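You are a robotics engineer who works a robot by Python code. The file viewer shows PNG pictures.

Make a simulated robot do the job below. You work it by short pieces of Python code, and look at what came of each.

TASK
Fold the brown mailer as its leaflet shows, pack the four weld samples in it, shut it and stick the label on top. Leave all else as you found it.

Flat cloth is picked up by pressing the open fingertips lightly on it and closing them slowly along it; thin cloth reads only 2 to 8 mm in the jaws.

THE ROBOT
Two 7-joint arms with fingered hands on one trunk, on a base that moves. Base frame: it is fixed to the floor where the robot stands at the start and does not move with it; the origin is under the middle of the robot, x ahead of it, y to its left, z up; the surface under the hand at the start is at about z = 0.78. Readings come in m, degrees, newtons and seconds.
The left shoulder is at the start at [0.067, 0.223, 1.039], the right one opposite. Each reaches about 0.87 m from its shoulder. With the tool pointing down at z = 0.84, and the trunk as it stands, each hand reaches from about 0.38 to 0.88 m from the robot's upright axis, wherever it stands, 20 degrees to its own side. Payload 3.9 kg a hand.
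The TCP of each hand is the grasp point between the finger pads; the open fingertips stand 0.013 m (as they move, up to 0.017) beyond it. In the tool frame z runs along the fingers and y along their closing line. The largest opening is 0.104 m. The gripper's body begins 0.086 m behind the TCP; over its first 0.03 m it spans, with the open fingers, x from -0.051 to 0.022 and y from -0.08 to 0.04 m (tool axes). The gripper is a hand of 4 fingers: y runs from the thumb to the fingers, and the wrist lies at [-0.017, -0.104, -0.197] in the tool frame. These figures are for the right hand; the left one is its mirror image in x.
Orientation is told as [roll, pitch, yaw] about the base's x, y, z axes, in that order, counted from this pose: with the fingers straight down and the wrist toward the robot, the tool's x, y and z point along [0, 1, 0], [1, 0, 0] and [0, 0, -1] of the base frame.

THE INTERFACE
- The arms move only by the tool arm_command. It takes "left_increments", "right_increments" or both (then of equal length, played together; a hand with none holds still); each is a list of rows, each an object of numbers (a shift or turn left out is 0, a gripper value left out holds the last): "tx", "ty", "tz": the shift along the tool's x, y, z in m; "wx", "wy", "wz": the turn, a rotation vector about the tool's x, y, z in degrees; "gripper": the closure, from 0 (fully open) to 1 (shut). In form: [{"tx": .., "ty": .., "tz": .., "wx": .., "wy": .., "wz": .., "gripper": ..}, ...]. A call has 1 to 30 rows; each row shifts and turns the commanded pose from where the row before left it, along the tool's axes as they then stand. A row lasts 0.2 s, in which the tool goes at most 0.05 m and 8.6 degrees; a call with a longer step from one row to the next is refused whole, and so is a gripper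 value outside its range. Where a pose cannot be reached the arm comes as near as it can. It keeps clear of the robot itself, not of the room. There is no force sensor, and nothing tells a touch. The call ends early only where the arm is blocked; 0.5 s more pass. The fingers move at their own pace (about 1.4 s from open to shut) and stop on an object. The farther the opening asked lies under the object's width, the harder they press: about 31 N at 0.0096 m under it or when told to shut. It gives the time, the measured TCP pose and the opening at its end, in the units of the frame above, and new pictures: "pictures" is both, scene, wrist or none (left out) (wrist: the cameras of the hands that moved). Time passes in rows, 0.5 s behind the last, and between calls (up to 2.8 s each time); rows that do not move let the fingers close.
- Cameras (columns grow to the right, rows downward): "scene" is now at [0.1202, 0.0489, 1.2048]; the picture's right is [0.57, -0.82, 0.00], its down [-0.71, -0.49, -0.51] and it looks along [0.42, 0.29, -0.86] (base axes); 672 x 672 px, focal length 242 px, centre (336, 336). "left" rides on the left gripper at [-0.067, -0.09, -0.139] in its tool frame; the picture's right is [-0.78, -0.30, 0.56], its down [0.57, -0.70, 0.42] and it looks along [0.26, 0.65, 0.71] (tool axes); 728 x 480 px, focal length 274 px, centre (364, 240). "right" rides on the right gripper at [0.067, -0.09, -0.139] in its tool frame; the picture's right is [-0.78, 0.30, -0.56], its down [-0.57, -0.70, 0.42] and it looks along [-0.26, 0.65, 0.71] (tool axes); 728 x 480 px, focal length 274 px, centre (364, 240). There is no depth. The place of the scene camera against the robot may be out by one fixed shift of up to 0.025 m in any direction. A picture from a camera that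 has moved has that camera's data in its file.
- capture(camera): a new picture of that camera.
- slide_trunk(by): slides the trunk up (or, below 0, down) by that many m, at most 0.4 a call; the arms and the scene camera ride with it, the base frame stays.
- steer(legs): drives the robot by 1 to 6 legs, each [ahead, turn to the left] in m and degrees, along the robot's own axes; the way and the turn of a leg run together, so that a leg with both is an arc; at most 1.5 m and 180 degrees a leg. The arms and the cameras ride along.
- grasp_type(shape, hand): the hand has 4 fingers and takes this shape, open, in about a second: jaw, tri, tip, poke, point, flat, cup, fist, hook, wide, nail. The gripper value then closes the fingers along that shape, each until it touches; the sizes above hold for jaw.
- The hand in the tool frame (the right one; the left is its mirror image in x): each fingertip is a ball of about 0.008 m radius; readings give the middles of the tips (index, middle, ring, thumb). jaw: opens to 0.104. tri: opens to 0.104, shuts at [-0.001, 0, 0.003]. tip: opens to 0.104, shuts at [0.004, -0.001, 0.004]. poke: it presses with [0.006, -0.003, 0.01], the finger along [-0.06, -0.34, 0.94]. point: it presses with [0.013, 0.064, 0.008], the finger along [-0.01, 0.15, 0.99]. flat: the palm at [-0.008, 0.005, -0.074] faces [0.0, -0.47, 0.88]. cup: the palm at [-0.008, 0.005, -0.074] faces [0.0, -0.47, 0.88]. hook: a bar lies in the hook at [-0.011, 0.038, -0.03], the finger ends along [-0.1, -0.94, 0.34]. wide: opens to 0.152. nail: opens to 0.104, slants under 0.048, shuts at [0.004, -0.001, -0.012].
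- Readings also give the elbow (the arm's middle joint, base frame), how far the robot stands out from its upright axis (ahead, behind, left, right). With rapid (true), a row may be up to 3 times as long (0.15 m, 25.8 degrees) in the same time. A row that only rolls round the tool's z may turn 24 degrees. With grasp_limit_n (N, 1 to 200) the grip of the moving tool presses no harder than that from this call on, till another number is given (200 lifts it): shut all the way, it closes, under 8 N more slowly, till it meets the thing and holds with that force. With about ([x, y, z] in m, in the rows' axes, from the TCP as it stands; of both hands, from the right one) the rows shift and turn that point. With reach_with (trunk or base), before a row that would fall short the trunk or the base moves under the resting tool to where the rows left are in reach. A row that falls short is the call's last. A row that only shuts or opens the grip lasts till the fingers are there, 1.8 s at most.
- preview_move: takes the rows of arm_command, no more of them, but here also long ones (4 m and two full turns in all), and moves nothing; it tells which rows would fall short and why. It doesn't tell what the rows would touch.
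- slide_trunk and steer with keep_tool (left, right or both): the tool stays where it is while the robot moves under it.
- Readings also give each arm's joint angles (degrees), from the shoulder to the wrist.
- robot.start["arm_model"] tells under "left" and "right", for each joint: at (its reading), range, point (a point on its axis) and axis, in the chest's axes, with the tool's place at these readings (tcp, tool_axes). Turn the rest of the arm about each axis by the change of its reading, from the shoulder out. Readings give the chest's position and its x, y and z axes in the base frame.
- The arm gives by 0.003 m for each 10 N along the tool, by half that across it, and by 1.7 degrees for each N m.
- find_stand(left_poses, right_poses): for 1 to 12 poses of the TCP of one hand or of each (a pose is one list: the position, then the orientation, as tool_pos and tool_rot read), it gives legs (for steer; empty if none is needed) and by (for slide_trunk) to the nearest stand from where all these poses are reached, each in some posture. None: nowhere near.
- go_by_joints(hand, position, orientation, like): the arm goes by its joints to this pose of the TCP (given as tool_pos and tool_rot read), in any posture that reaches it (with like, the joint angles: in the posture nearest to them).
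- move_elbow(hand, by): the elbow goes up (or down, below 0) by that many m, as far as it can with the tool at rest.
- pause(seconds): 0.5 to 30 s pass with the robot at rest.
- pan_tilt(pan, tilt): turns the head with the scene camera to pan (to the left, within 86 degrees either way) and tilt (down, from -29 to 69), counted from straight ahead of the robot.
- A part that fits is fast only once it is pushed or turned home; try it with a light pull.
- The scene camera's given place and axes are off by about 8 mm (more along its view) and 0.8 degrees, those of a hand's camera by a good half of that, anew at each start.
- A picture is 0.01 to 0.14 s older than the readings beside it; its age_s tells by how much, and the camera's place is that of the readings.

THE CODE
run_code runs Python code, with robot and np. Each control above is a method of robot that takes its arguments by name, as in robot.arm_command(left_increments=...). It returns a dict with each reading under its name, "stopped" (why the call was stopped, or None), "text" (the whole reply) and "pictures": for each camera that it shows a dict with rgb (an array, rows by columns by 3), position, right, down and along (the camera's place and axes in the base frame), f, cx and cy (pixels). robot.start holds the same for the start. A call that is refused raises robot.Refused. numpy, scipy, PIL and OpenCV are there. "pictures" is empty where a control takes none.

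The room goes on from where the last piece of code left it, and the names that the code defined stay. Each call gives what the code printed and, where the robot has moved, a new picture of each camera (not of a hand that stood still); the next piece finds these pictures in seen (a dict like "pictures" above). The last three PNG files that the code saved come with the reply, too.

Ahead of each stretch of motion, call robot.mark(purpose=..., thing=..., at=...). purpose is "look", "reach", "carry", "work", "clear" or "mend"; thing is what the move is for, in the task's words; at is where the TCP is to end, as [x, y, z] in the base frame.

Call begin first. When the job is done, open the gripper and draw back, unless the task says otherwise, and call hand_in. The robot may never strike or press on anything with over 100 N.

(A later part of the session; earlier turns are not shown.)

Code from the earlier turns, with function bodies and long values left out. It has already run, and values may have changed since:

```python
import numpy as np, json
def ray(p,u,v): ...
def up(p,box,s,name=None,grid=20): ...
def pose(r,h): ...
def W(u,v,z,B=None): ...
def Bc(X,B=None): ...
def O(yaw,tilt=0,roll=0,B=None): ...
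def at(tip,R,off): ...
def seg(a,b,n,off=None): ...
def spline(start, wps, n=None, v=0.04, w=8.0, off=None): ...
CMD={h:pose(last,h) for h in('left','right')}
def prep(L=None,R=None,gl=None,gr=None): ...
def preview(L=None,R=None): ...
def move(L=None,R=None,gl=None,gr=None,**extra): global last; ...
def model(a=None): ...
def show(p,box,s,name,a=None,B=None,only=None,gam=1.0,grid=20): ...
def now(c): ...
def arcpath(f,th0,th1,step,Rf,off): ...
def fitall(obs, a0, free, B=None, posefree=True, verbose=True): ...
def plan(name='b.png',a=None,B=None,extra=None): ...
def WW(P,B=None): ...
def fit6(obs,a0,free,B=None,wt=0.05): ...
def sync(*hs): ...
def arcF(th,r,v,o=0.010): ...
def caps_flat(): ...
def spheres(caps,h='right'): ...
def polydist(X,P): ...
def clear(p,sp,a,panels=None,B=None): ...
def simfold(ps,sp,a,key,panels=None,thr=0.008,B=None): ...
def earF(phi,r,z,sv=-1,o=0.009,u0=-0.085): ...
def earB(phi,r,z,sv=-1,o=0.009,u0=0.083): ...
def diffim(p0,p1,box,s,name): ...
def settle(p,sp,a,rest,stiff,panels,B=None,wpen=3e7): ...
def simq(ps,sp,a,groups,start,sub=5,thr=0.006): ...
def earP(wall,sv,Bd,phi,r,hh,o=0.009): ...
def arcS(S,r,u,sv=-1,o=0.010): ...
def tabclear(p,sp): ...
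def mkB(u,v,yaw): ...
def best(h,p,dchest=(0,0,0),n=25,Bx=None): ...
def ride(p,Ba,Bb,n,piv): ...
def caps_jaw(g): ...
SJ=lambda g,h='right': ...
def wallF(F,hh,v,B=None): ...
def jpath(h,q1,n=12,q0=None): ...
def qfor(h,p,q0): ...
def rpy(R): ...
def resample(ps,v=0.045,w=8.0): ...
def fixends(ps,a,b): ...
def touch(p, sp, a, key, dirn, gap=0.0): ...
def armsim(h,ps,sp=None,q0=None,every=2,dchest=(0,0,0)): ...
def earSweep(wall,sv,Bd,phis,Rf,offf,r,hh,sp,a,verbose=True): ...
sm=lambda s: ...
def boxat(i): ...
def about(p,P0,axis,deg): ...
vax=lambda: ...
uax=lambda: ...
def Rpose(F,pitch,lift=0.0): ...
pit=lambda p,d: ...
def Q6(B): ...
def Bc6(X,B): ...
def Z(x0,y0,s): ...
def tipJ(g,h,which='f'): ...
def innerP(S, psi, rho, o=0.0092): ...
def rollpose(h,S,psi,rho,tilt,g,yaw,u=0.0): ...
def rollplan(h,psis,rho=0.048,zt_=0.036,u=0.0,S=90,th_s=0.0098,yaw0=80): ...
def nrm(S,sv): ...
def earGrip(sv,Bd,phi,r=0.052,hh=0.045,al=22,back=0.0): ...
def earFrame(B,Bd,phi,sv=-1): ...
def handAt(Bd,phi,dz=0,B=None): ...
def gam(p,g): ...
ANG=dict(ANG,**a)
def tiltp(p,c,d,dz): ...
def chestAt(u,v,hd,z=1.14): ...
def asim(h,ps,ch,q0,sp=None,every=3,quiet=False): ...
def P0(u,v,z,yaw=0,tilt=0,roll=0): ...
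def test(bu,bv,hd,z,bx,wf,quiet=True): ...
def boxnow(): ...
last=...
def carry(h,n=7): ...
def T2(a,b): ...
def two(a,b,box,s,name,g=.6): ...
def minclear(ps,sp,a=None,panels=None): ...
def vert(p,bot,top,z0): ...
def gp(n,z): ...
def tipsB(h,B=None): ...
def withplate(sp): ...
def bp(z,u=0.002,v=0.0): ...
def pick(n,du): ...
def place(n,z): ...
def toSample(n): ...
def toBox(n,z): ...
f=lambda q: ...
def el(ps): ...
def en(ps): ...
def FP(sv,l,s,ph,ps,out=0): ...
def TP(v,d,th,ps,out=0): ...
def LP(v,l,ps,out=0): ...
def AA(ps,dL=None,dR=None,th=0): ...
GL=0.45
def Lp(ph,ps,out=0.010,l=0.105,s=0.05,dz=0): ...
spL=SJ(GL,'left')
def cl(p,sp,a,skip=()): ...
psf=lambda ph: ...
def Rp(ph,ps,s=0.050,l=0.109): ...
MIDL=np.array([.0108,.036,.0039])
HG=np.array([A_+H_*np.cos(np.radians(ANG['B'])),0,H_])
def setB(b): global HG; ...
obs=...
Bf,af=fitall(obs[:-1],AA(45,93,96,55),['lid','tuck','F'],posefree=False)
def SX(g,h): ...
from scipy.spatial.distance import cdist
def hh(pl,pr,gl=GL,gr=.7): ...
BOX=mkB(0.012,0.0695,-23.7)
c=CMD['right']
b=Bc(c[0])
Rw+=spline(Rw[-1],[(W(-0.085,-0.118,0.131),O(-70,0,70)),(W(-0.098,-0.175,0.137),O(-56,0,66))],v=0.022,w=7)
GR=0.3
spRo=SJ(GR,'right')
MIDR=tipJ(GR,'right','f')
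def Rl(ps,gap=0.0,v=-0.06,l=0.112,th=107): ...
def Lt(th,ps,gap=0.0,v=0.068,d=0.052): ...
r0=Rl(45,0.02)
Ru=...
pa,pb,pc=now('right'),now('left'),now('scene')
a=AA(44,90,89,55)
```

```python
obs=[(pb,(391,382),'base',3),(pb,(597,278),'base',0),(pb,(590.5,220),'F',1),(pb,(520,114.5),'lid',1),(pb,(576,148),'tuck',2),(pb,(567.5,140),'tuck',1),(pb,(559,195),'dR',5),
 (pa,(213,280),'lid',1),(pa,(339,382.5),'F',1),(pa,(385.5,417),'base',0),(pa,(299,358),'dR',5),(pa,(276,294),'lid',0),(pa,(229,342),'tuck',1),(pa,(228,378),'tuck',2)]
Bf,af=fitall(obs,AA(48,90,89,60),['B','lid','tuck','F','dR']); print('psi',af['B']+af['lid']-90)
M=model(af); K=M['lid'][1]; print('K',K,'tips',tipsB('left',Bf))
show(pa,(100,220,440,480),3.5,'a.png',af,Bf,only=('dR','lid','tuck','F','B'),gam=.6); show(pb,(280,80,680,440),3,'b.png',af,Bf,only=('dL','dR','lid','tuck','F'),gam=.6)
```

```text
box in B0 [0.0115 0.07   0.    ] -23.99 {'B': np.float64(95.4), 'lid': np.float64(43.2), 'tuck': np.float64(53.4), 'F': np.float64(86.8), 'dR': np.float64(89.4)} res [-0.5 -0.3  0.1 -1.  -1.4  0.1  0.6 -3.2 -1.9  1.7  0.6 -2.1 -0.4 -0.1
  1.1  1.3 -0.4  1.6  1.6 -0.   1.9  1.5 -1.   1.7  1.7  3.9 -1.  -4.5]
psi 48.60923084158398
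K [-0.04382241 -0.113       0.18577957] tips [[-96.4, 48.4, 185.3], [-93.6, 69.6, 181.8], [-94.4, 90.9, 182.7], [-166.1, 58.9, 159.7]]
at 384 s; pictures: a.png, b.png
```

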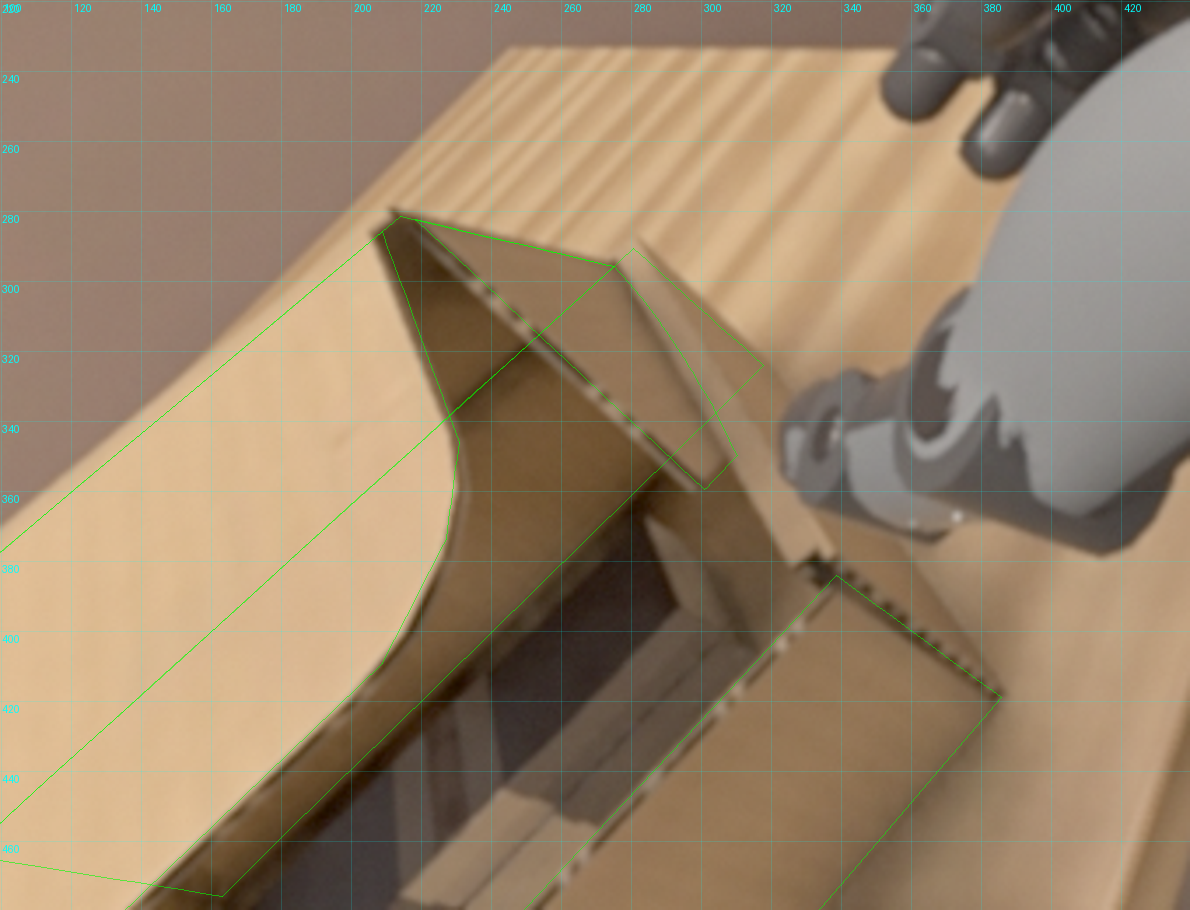

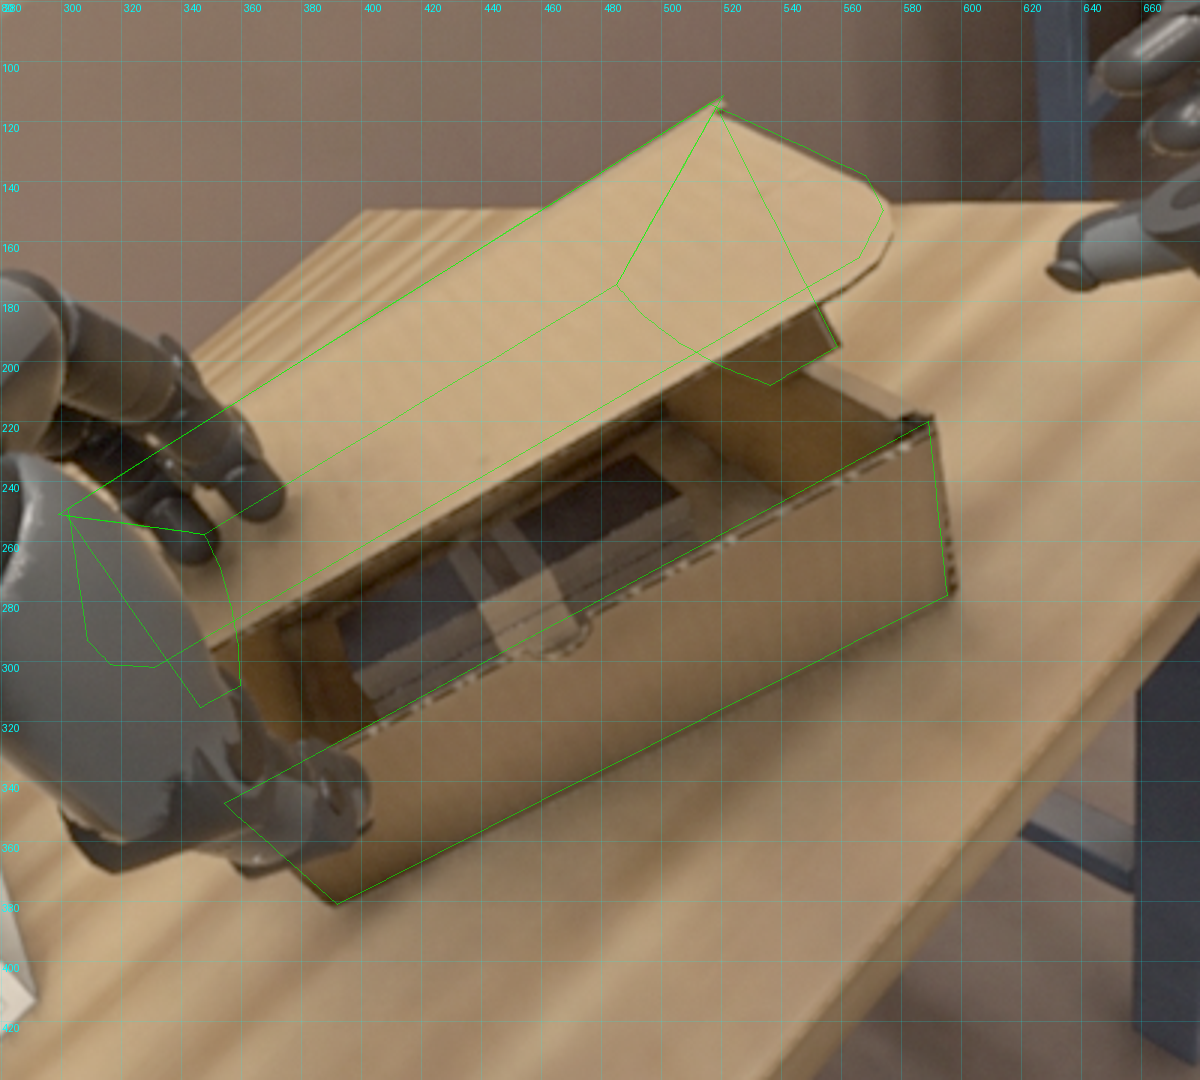

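```python
BOX=Bf; ANG['F']=86.8
L=[]
for s in np.linspace(1/7,1,7):
    setB(95.4-5*min(1,s*1.5)); L.append(Lt(55+36*s,48.6+0.5*s,-0.002-0.003*min(1,2*s),d=0.051))
print(np.round(Bc(CMD['left'][0]),3),[np.round(Bc(p[0]),3)[[0,2]].tolist() for p in L])
robot.mark(purpose="work",thing="brown mailer's tuck flap",at=[float(x) for x in L[-1][0]])
move(L,None)
pa,pb,pc=now('right'),now('left'),now('scene'); a=AA(49,90,89,91)
show(pa,(100,220,440,480),3.5,'a.png',a,BOX,only=('dR','lid','tuck','F','B'),gam=.6); show(pb,(280,80,680,440),3,'b.png',a,BOX,only=('dL','dR','lid','tuck','F'),gam=.6)
```

```text
[-0.13   0.059  0.175] [[-0.129, 0.168], [-0.126, 0.162], [-0.122, 0.156], [-0.118, 0.151], [-0.115, 0.147], [-0.112, 0.143], [-0.109, 0.139]]
t 386.3 stopped None
  >> left joints allow a turn about the tool's z of: [210.0, -60.0]
left err mm [-3.4  1.3  2.1] deg 0.5 w 0.058 q [ 36.  39. -73. 127. -17. -82.  91.]
   tips(box mm) [[-79, 49, 154], [-77, 69, 151], [-77, 92, 151], [-147, 62, 121]] tool [[-9.9, 36.0, 3.9], [10.7, 35.7, 3.8], [32.9, 35.6, 0.4], [0.2, -39.7, 3.0]]
right err mm [ 0.7 -0.1  0.4] deg 0.1 w 0.0507 q [-23.  44. -19. 127. -32. -36. 145.]
   tips(box mm) [[-70, -200, 146], [-77, -205, 125], [-87, -212, 108], [-113, -145, 136]] tool [[10.7, 34.6, 3.8], [-11.4, 34.4, 3.8], [-31.9, 34.5, 0.2], [-0.2, -34.9, 3.3]]
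at 386 s; pictures: scene, left, a.png, b.png
```

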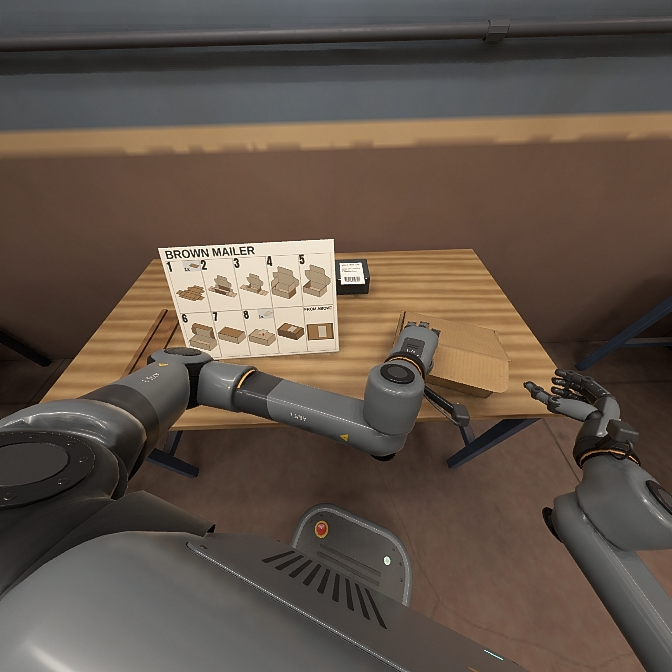

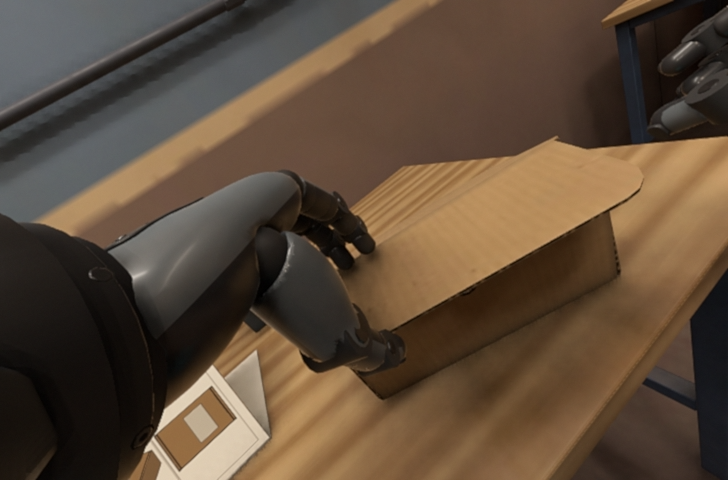

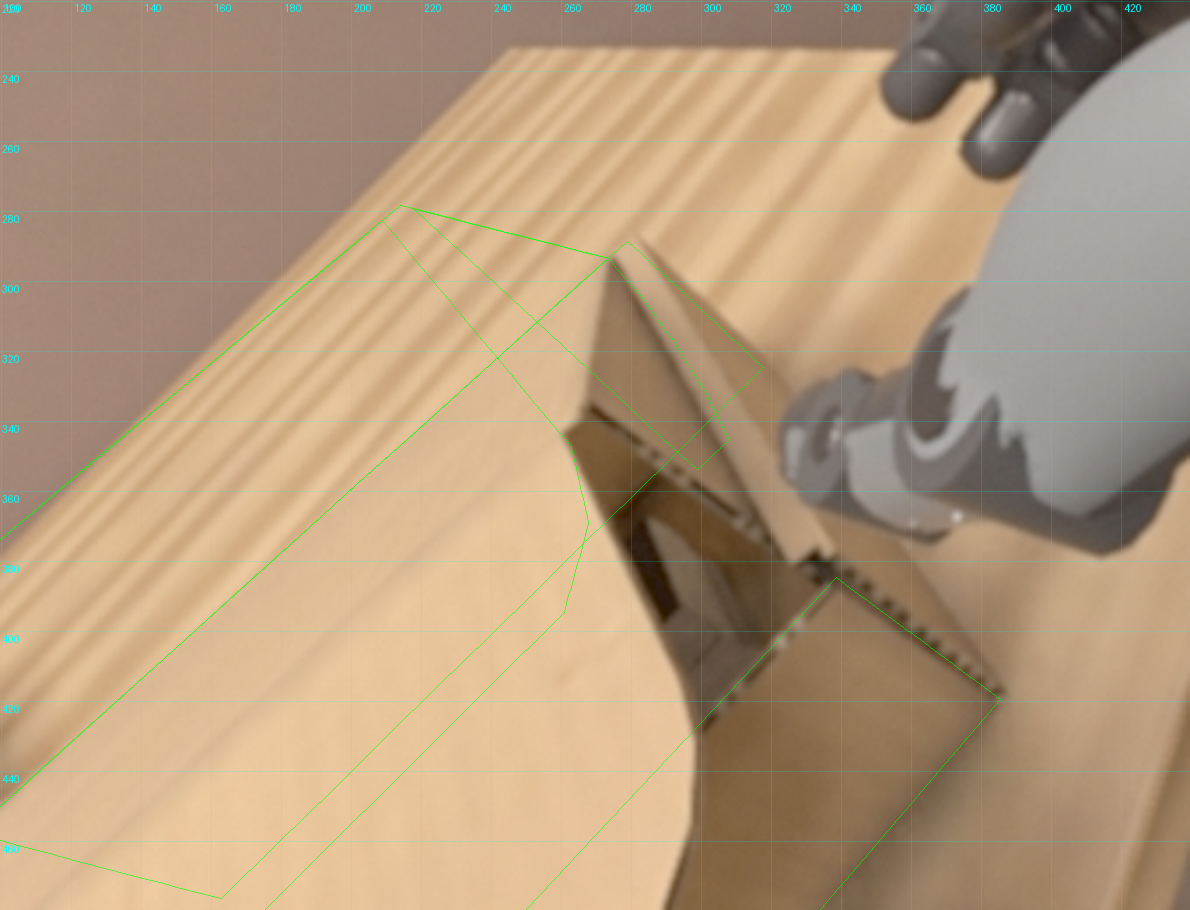

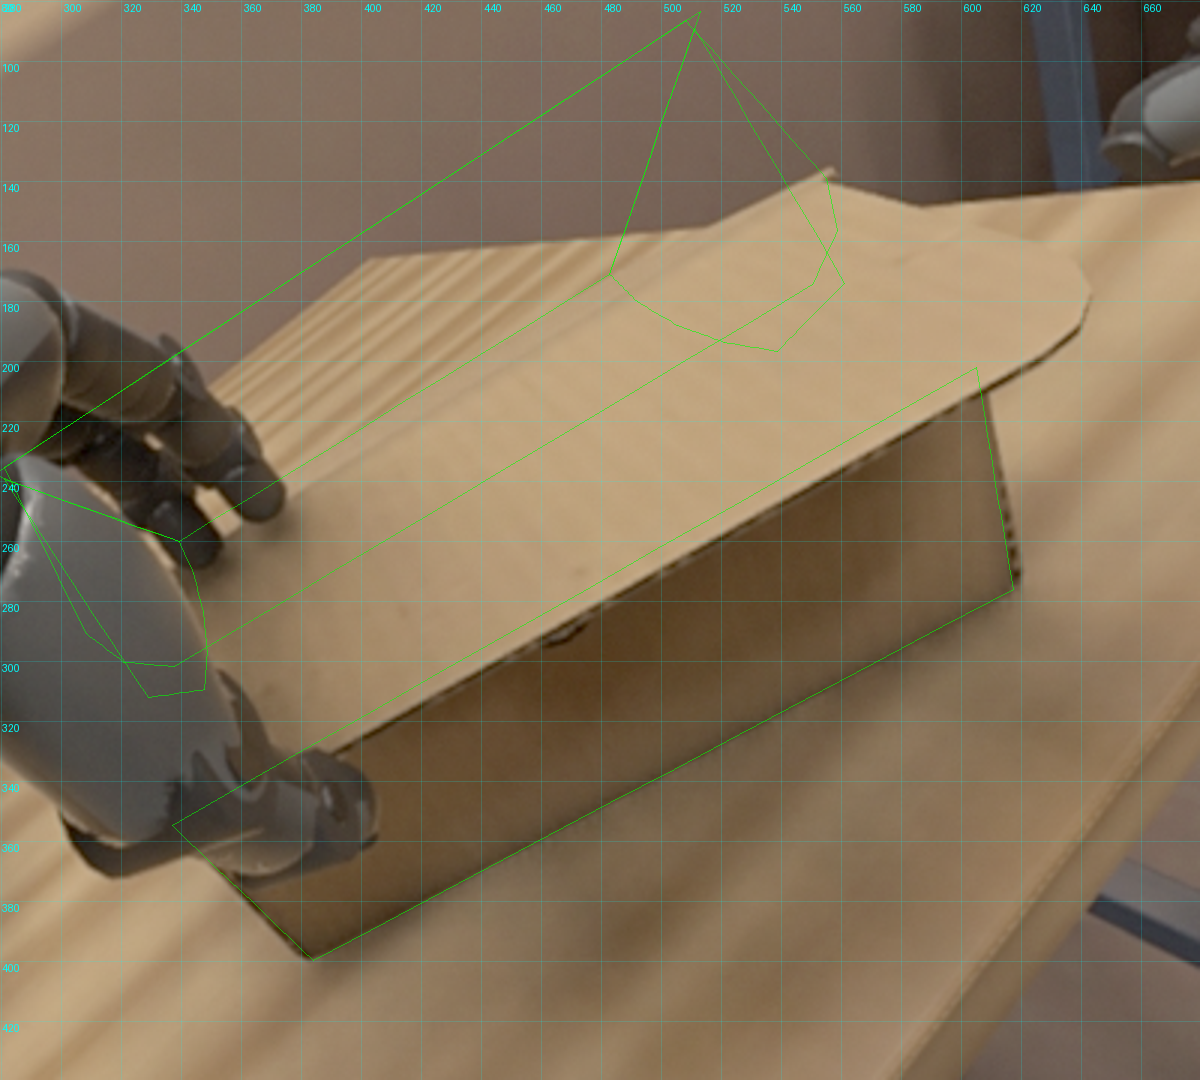

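```python
obs=[(pb,(383,400),'base',3),(pb,(619.5,273),'base',0),(pb,(556.5,137),'lid',1),(pb,(643,177),'tuck',2),(pa,(268,337),'lid',1),(pa,(339,382.5),'F',1),(pa,(386,417),'base',0),(pa,(274.5,293),'lid',0),(pa,(295,415),'tuck',1),(pa,(297.5,455),'tuck',2)]
Bf,af=fitall(obs,AA(66,90,89,50),['B','lid','tuck','F']); print('psi',af['B']+af['lid']-90, model(af)['tuck'][3])
def Lm(u,z,tilt,v=0.045,roll=-2): return at(W(u,v,z),O(0,tilt,roll),MIDL)
L=spline(CMD['left'],[Lm(-0.088,0.185,22,0.065,-6),Lm(-0.135,0.192,14,0.055,-4),Lm(-0.168,0.165,9)],v=0.03)
armsim('left',L,every=2); print([hh(p,pose(last,'right'),gr=.5) for p in L])
r=robot.preview_move(**prep(L,None)[1]); print(r['text'].split('\n')[0])
if 'every row' in r['text']:
    robot.mark(purpose="mend",thing="brown mailer's tuck flap",at=[float(x) for x in L[-1][0]])
    move(L,None)
    pa,pb,pc=now('right'),now('left'),now('scene')
    show(pa,(60,220,440,480),3.2,'a.png',af,BOX,only=('F',),gam=.6); show(pb,(280,60,680,420),3,'b.png',af,BOX,only=('F',),gam=.6)
```

```text
box in B0 [0.0122 0.0694 0.    ] -24.26 {'B': np.float64(95.1), 'lid': np.float64(62.2), 'tuck': np.float64(32.8), 'F': np.float64(87.4)} res [-1.2 -0.7 -0.6  1.7  2.2 -1.7 -3.3 -2.9  0.4  2.  -1.4  0.9  0.7  0.2
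  0.7  2.5  2.8  3.7  1.1 -3.3]
psi 67.30790967275613 [-0.14413049 -0.09        0.12971467]
left 0 [39, 35, -71, 128, -12, -91, 89] err 0.0 margin 16 wrist [-0.21  0.28  0.3 ] leaf 204
left 2 [41, 28, -69, 133, -5, -107, 85] err 0.0 margin 8 wrist [-0.25  0.27  0.35] leaf 204
left 4 [39, 23, -72, 133, -2, -113, 86] err 0.0 margin 2 wrist [-0.27  0.26  0.34] leaf 211
[(117, 'cam', 'cam'), (109, 'cam', 'cam'), (112, 'cam', 'cam'), (112, 'cam', 'cam'), (108, 'cam', 'cam')]
every row is in reach
t 388.4 stopped None
  >> left joints allow a turn about the tool's z of: [290.0, 0.0]
left err mm [-3.8 -0.2  0. ] deg 0.5 w 0.0575 q [  39.   23.  -73.  133.   -3. -114.   86.]
   tips(box mm) [[-172, 24, 166], [-172, 45, 165], [-172, 67, 167], [-244, 33, 155]] tool [[-9.9, 36.0, 3.9], [10.7, 35.7, 3.8], [33.1, 36.6, 1.1], [0.0, -37.3, 2.8]]
right err mm [ 0.6 -0.9 -2. ] deg 0.1 w 0.0509 q [-23.  44. -19. 127. -32. -36. 145.]
   tips(box mm) [[-70, -201, 143], [-77, -206, 123], [-87, -212, 106], [-113, -146, 134]] tool [[10.7, 34.6, 3.8], [-11.4, 34.4, 3.8], [-31.9, 34.5, 0.2], [-0.2, -34.9, 3.3]]
at 388 s; pictures: scene, left, a.png, b.png
```

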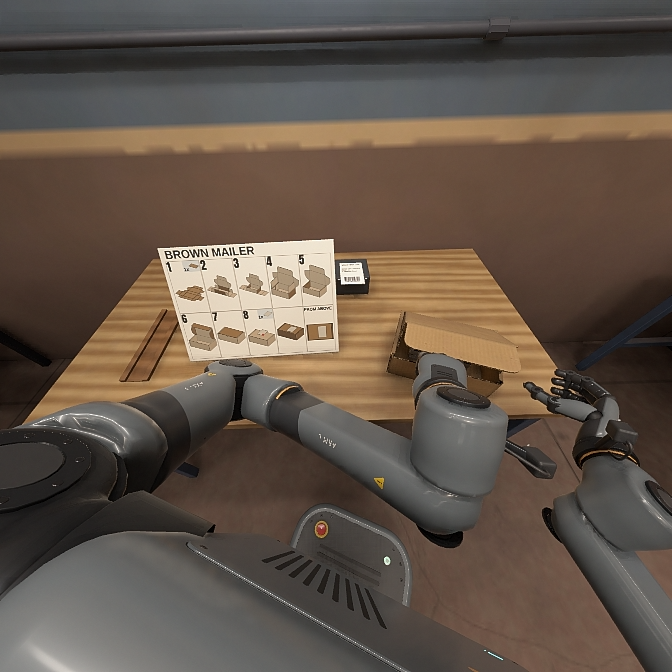

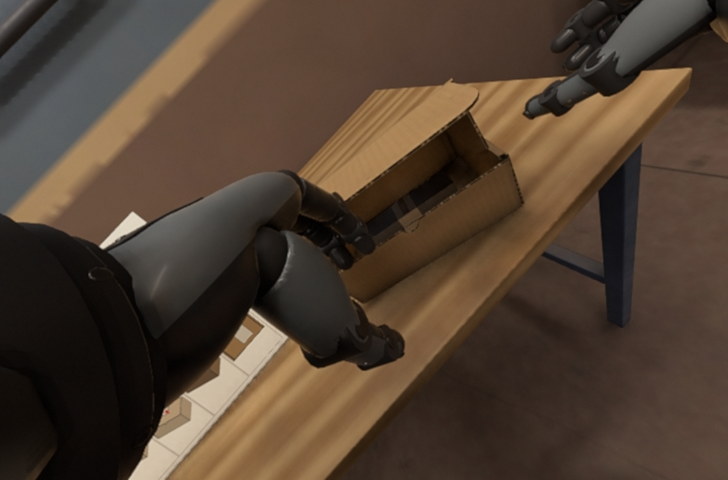

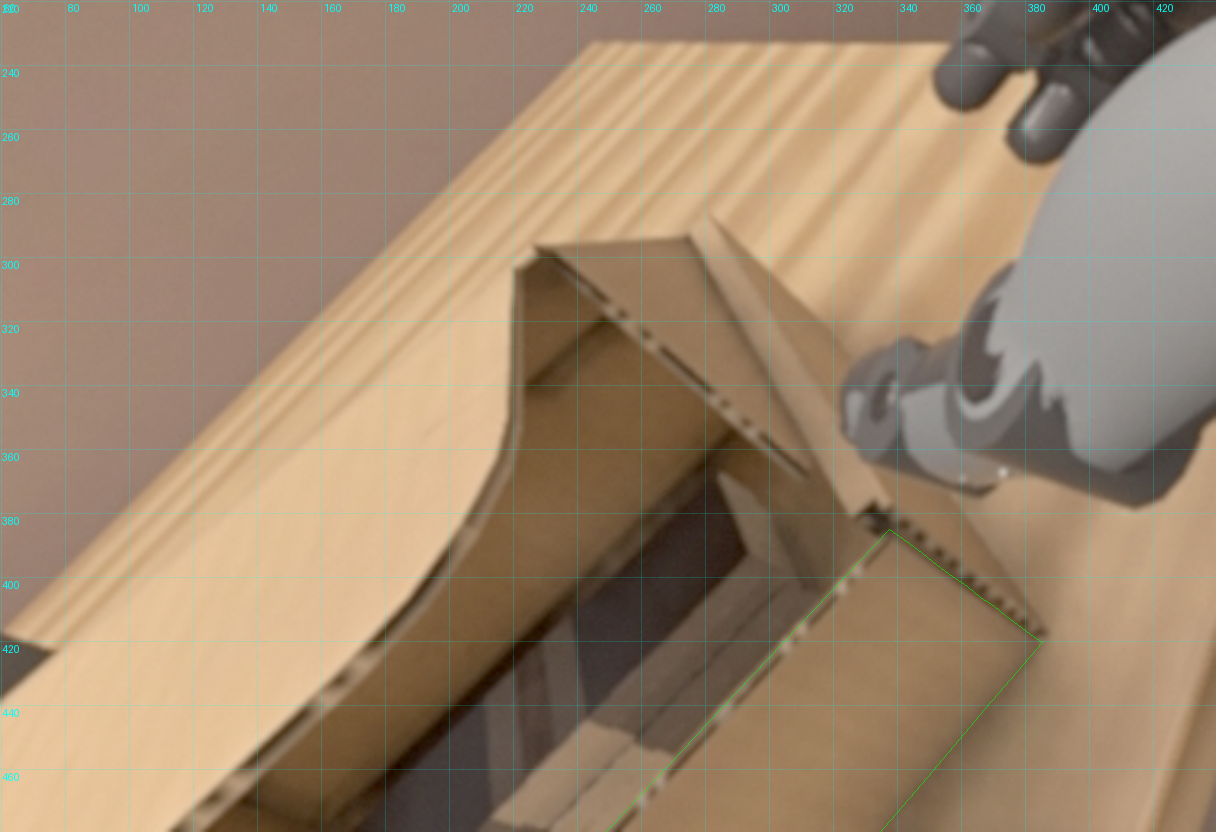

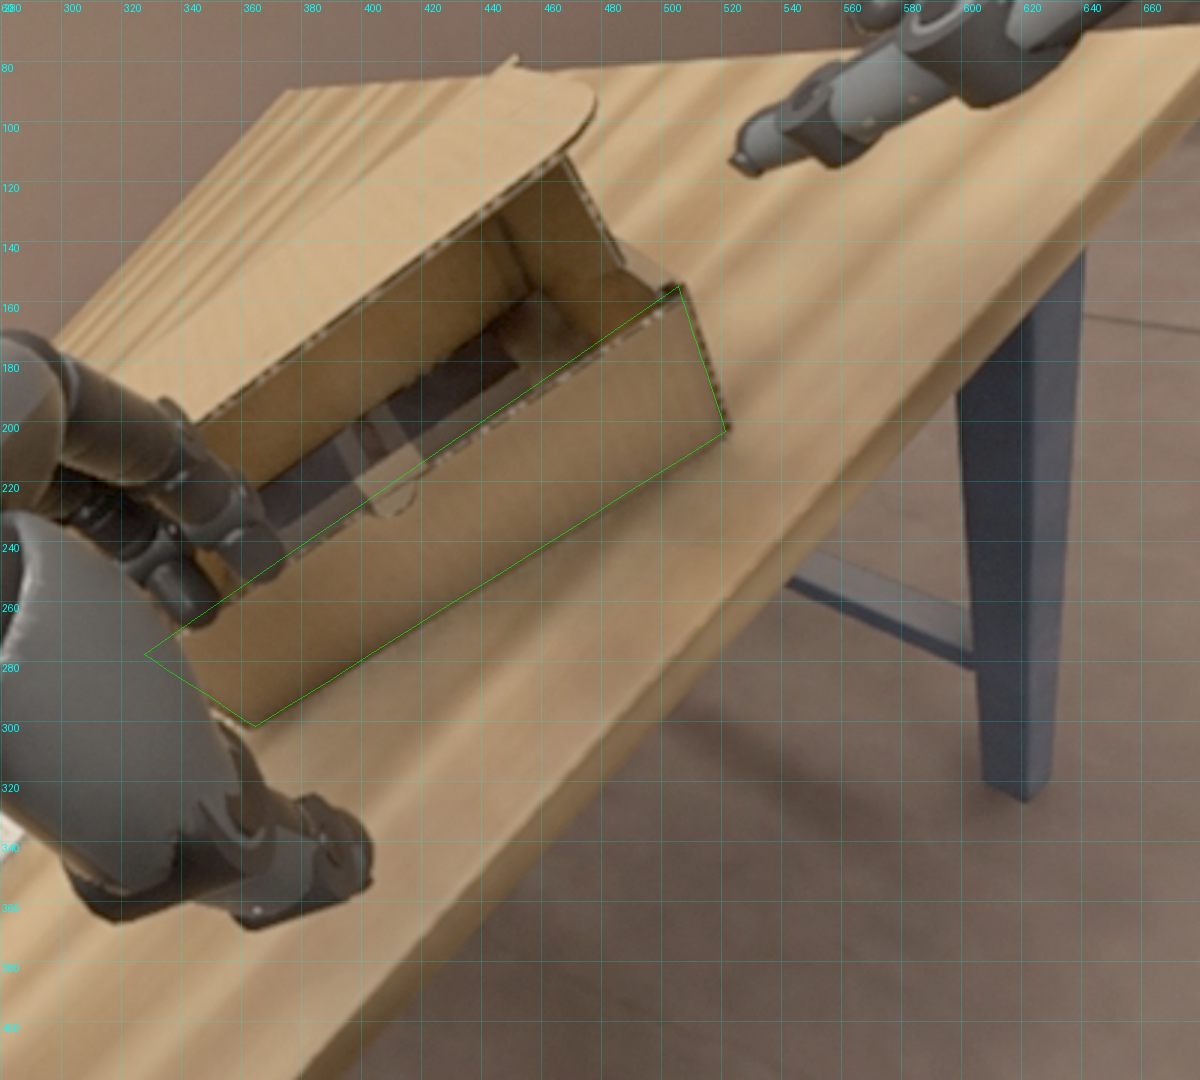

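```python
obs=[(pb,(364,302),'base',3),(pb,(522.5,202),'base',0),(pb,(451,78.5),'lid',1),(pb,(507,156),'F',1),(pb,(487,147),'dR',5),(pa,(227.5,297),'lid',1),(pa,(339,382.5),'F',1),(pa,(386,417),'base',0),(pa,(275,293),'lid',0),(pa,(312,368),'dR',5),(pa,(207,384),'tuck',2),(pa,(189,408),'tuck',3),(pb,(477,99),'tuck',2),(pc,(514,343.5),'lid',1),(pc,(407,313.5),'lid',2)]
up(gam(pc,.6),(380,290,580,430),6,'c.png',grid=10)
Bf,af=fitall(obs[:-2],AA(55,90,89,33),['B','lid','tuck','F','dR']); print('psi',af['B']+af['lid']-90, model(af)['tuck'][3], model(af)['lid'][1])
show(pa,(60,220,440,480),3.2,'a.png',af,Bf,only=('F','tuck','lid','dR'),gam=.6); show(pb,(280,60,580,320),4,'b.png',af,Bf,only=('F','tuck','lid'),gam=.6)
```

```text
box in B0 [0.0128 0.0686 0.    ] -24.37 {'B': np.float64(92.1), 'lid': np.float64(53.0), 'tuck': np.float64(28.5), 'F': np.float64(86.8), 'dR': np.float64(89.4)} res [-0.5 -1.   0.2 -0.2 -0.4 -2.4 -1.3 -1.  -2.  -1.8  2.8  1.3 -1.3  2.
  0.3  0.4 -1.4  0.5 -0.5 -1.1  6.3 -5.9 -2.4  7.5 -4.7 -5. ]
psi 55.16929732533802 [-0.12469796 -0.09        0.18032848] [-0.05015716 -0.113       0.17204183]
at 388 s; pictures: c.png, a.png, b.png
```

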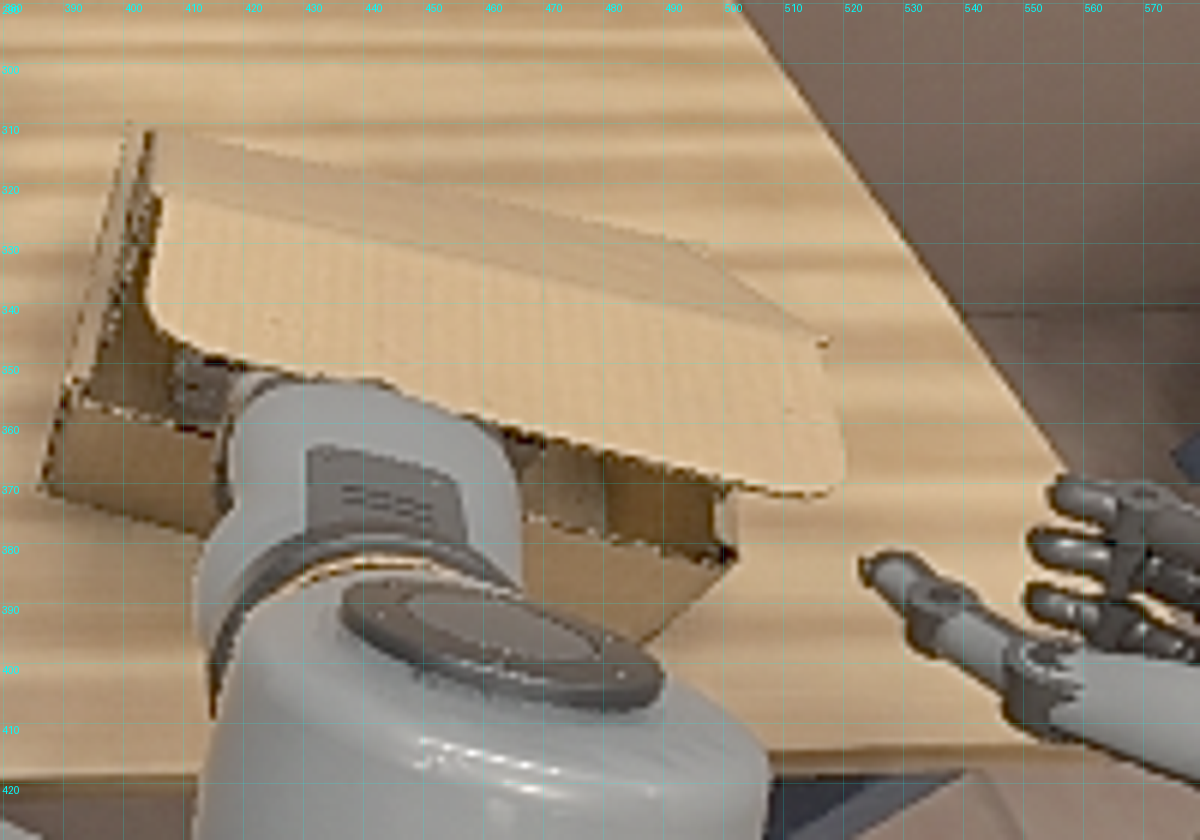

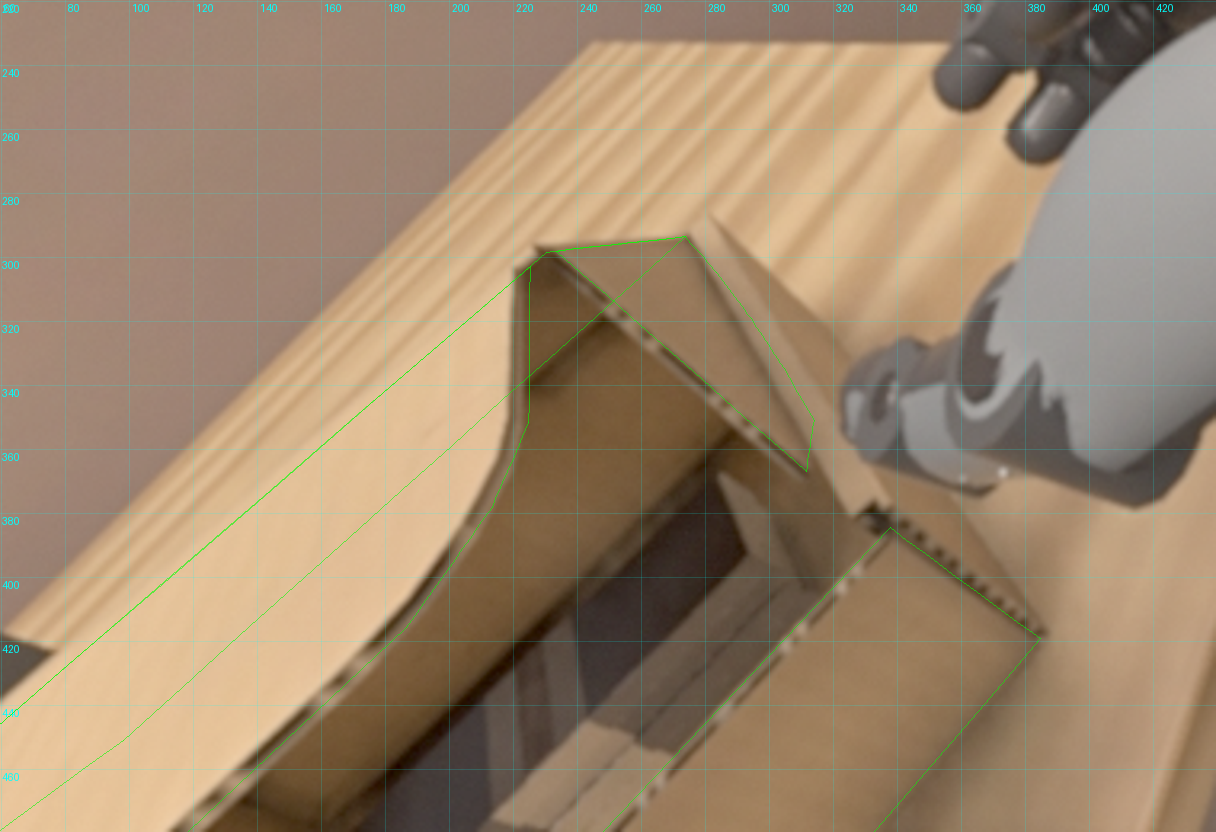

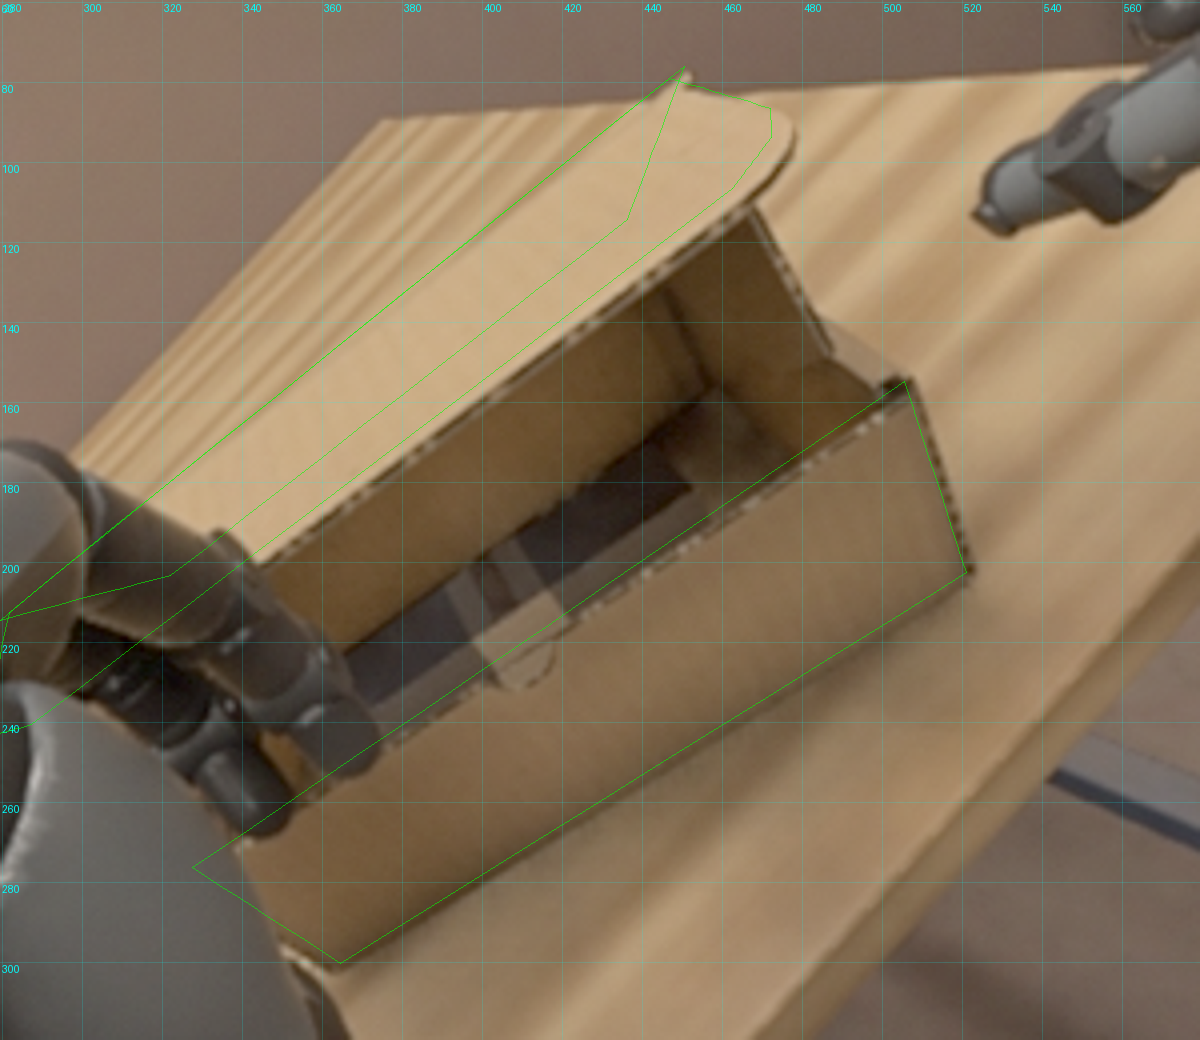

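```python
BOX=Bf; TK=0.077; ANG['F']=86.5
CB=np.array([0.011,0.028,-0.005])
def Le(th,ps,b,push=0.0,v=0.025):
    setB(b); tilt=np.interp(th,[28,60,105],[14,18,25]); P=TP(v,TK,th,ps,0.001); d=W(*(HG+[0,v,0]))-P; d/=np.linalg.norm(d)
    return at(P+d*push,O(0,tilt,0),CB)
s0=Le(28.5,55,92,-0.008); c=CMD['left']
La=[(c[0]+(s0[0]-c[0])*s,R_) for s,(_,R_) in zip((0.1,0.3,0.6,0.85,1.0),seg(c,s0,5))]
Lb=[Le(th,np.interp(th,[28,60],[55,52.5]),np.interp(th,[28,50],[92,89.5]),np.interp(th,[28,45],[0.001,0.004])) for th in (29,35,41,46,51,56,60)]
print([np.round(Bc(p[0]),3)[[0,2]].tolist() for p in La+Lb]); armsim('left',La+Lb,every=4)
robot.mark(purpose="mend",thing="brown mailer's tuck flap",at=[float(x) for x in Lb[-1][0]])
move(La+Lb,None,gl=0.97)
pa,pb,pc=now('right'),now('left'),now('scene'); a=AA(52.5,90,89,60)
show(pa,(0,220,440,480),2.8,'a.png',a,BOX,only=('F','tuck','lid','dR'),gam=.6); show(pb,(250,60,650,400),3,'b.png',a,BOX,only=('F','tuck','lid'),gam=.6)
```

```text
[[-0.201, 0.165], [-0.192, 0.167], [-0.178, 0.17], [-0.166, 0.172], [-0.159, 0.174], [-0.151, 0.17], [-0.148, 0.162], [-0.145, 0.155], [-0.142, 0.15], [-0.14, 0.144], [-0.137, 0.139], [-0.135, 0.135]]
left 0 [40, 23, -72, 132, -3, -113, 86] err 0.0 margin 2 wrist [-0.27  0.26  0.34] leaf 209
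left 4 [45, 21, -71, 125, -2, -110, 84] err 0.0 margin 5 wrist [-0.26  0.22  0.34] leaf 205
left 8 [44, 23, -73, 121, -5, -104, 86] err 0.0 margin 11 wrist [-0.25  0.22  0.31] leaf 204
left 11 [44, 24, -75, 119, -8, -101, 87] err 0.0 margin 14 wrist [-0.24  0.22  0.29] leaf 204
t 391.2 stopped None
  >> left joints allow a turn about the tool's z of: [290.0, -30.0]
left err mm [-1.5 -0.6 -0.4] deg 0.2 w 0.003 q [  44.   24.  -76.  119.   -8. -101.   88.]
   tips(box mm) [[-127, 5, 133], [-126, 24, 134], [-128, 44, 137], [-145, 14, 129]] tool [[-8.3, 8.4, 4.0], [11.0, 9.3, 3.8], [30.4, 8.8, 0.4], [0.2, -10.0, 2.3]]
right err mm [ 0.6 -0.8 -2. ] deg 0.1 w 0.0509 q [-23.  44. -19. 127. -32. -36. 145.]
   tips(box mm) [[-70, -200, 143], [-78, -205, 123], [-87, -212, 106], [-114, -146, 134]] tool [[10.7, 34.6, 3.8], [-11.4, 34.4, 3.8], [-31.9, 34.5, 0.2], [-0.2, -34.9, 3.3]]
at 391 s; pictures: scene, left, a.png, b.png
```

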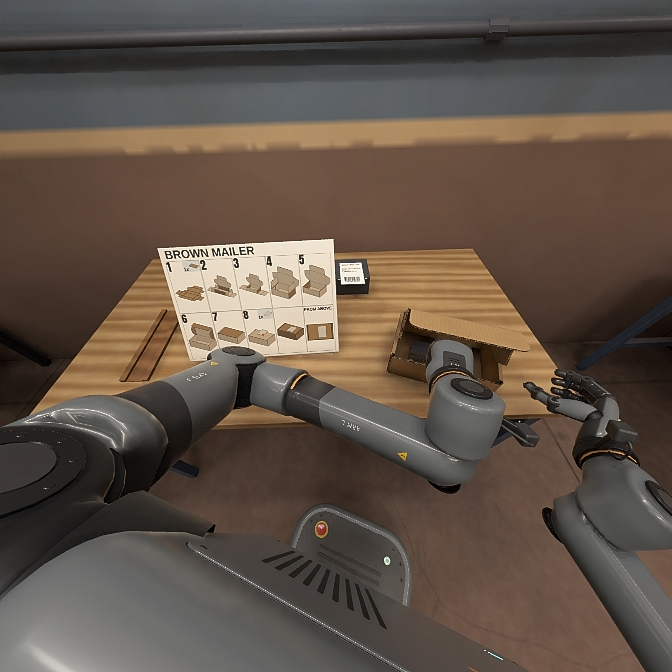

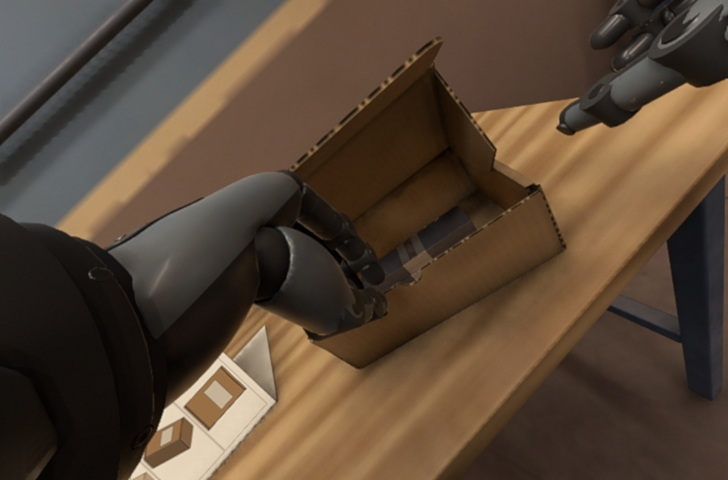

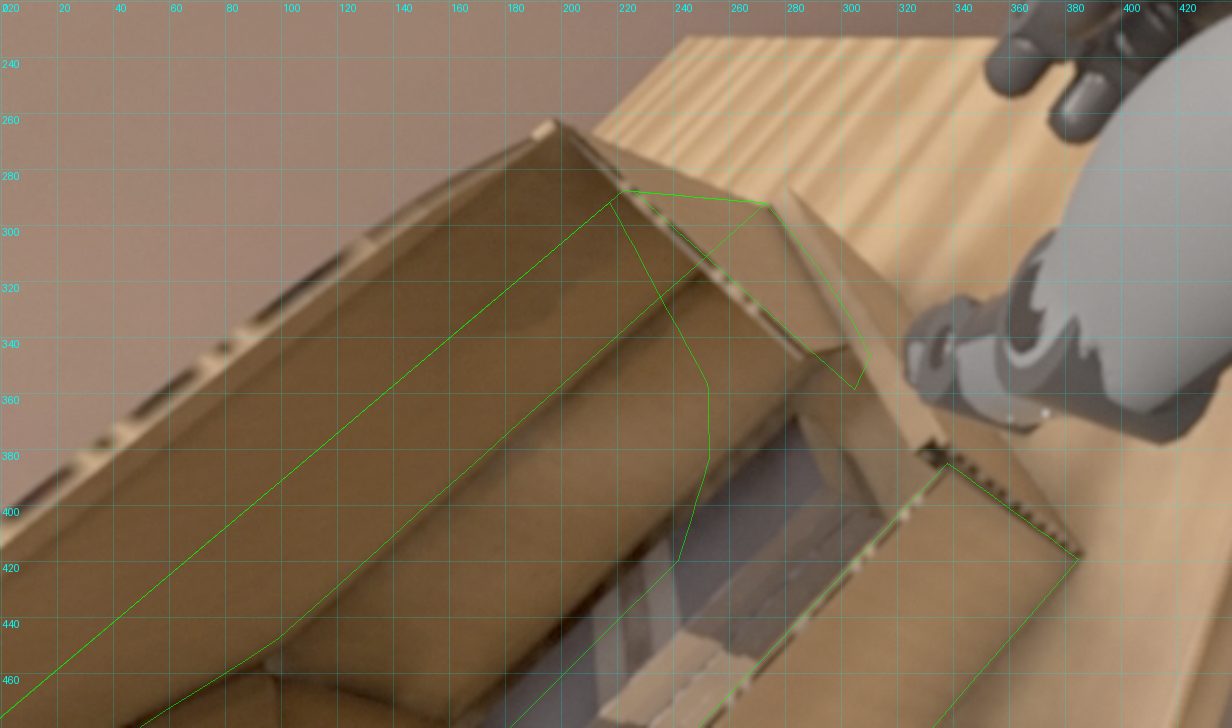

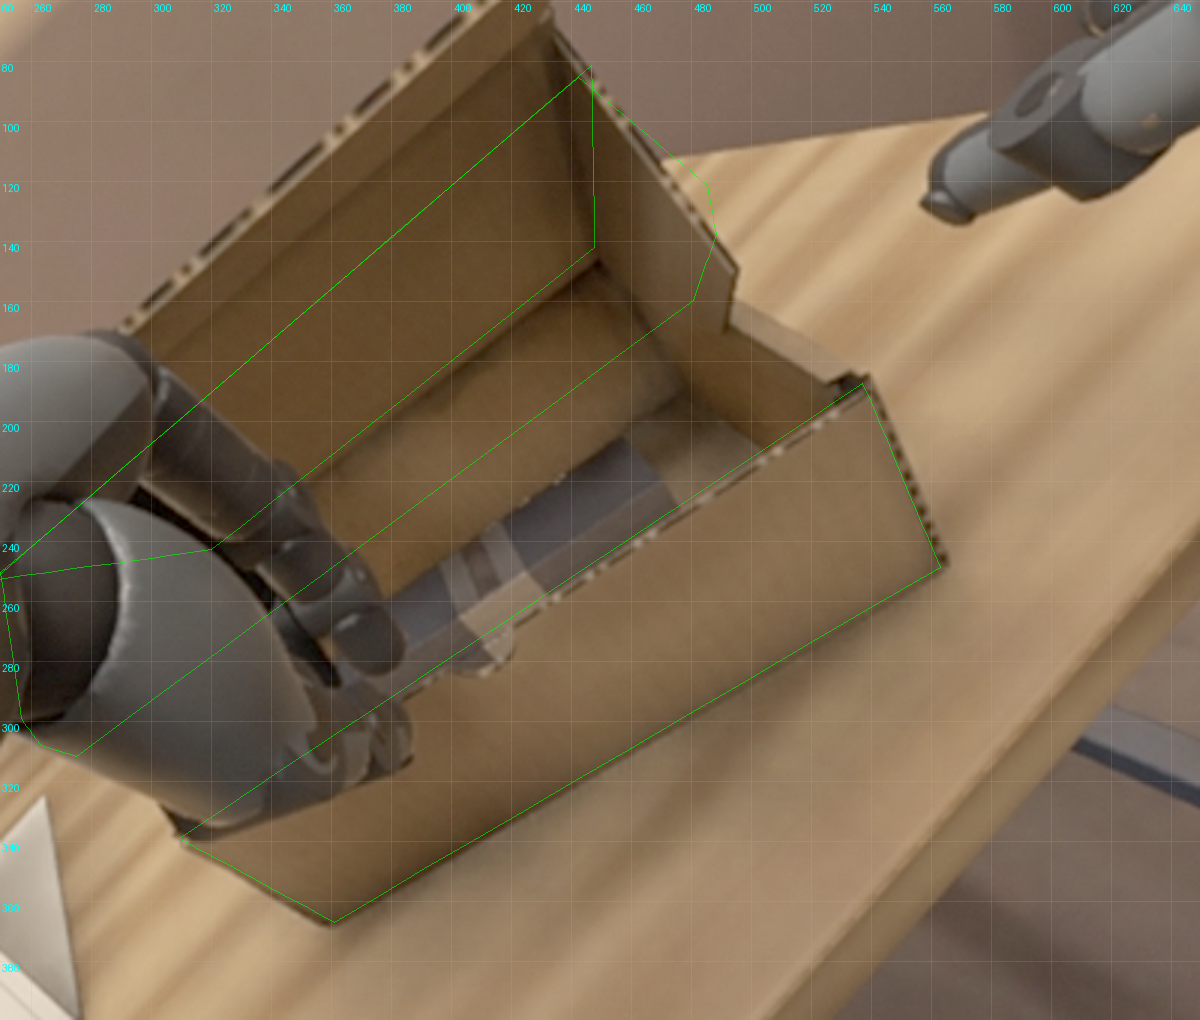

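```python
obs=[(pb,(360,368),'base',3),(pb,(565.5,247),'base',0),(pb,(433,66),'lid',1),(pb,(539,187),'F',1),(pb,(495,150),'dR',5),(pb,(450,147),'lid',0),(pa,(198,263),'lid',1),(pa,(339,382.5),'F',1),(pa,(386,417),'base',0),(pa,(274,292),'lid',0),(pa,(287,348),'dR',5),(pb,(440,40),'tuck',2),(pc,(528,349),'tuck',2)]
Bf,af=fitall(obs,AA(43,90,89,30),['B','lid','tuck','F','dR']); print('psi',af['B']+af['lid']-90, model(af)['tuck'][3], model(af)['lid'][1])
# the edge as a line along v: rays through points on it in three views
def edgefit(obs,B):
    A=[];b=[]
    for p,uv in obs:
        o=Bc(p['position'],B); d=Bc(p['position']+ray(p,*uv),B)-o; n=np.array([d[2],-d[0]]); n/=np.linalg.norm(n); A.append(n); b.append(n@o[[0,2]])
    x=np.linalg.lstsq(np.array(A),np.array(b),rcond=None)[0]; return np.round(x,4),np.round((np.array(A)@x-b)*1000,1)
print(edgefit([(pb,(380,86)),(pb,(320,140)),(pa,(60,368)),(pa,(120,315)),(pc,(470,340.5)),(pc,(430,331.5))],Bf))
print(cl(pose(last,'left'),SJ(.97,'left'),af))
show(pc,(380,280,580,420),6,'c.png',af,Bf,only=('tuck','lid','F'),gam=.6,grid=10); show(pb,(250,20,600,300),3.5,'b.png',af,Bf,only=('F','tuck','lid'),gam=.6)
```

```text
box in B0 [0.0119 0.069  0.    ] -23.57 {'B': np.float64(94.4), 'lid': np.float64(39.6), 'tuck': np.float64(30.5), 'F': np.float64(86.1), 'dR': np.float64(90.0)} res [ 0.5  1.3 -0.  -0.8 -1.1 -6.2 -0.7 -0.8 -1.7 -0.6 -1.  -3.   4.   2.7
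  0.   1.   0.6 -1.3 -0.4  3.2  1.8  0.5 -2.7  1.1 -1.5  1.6]
psi 44.07150747289987 [-0.10813801 -0.09        0.21534574] [-0.03392044 -0.113       0.19483349]
(array([-0.1092,  0.2191]), array([-1.8, -1.1,  1.1,  2.4, -0.5, -0. ]))
[('tuck', 15, 'palm'), ('F', 55, 'mid'), ('lid', 72, 'ring2')]
at 391 s; pictures: c.png, b.png
```

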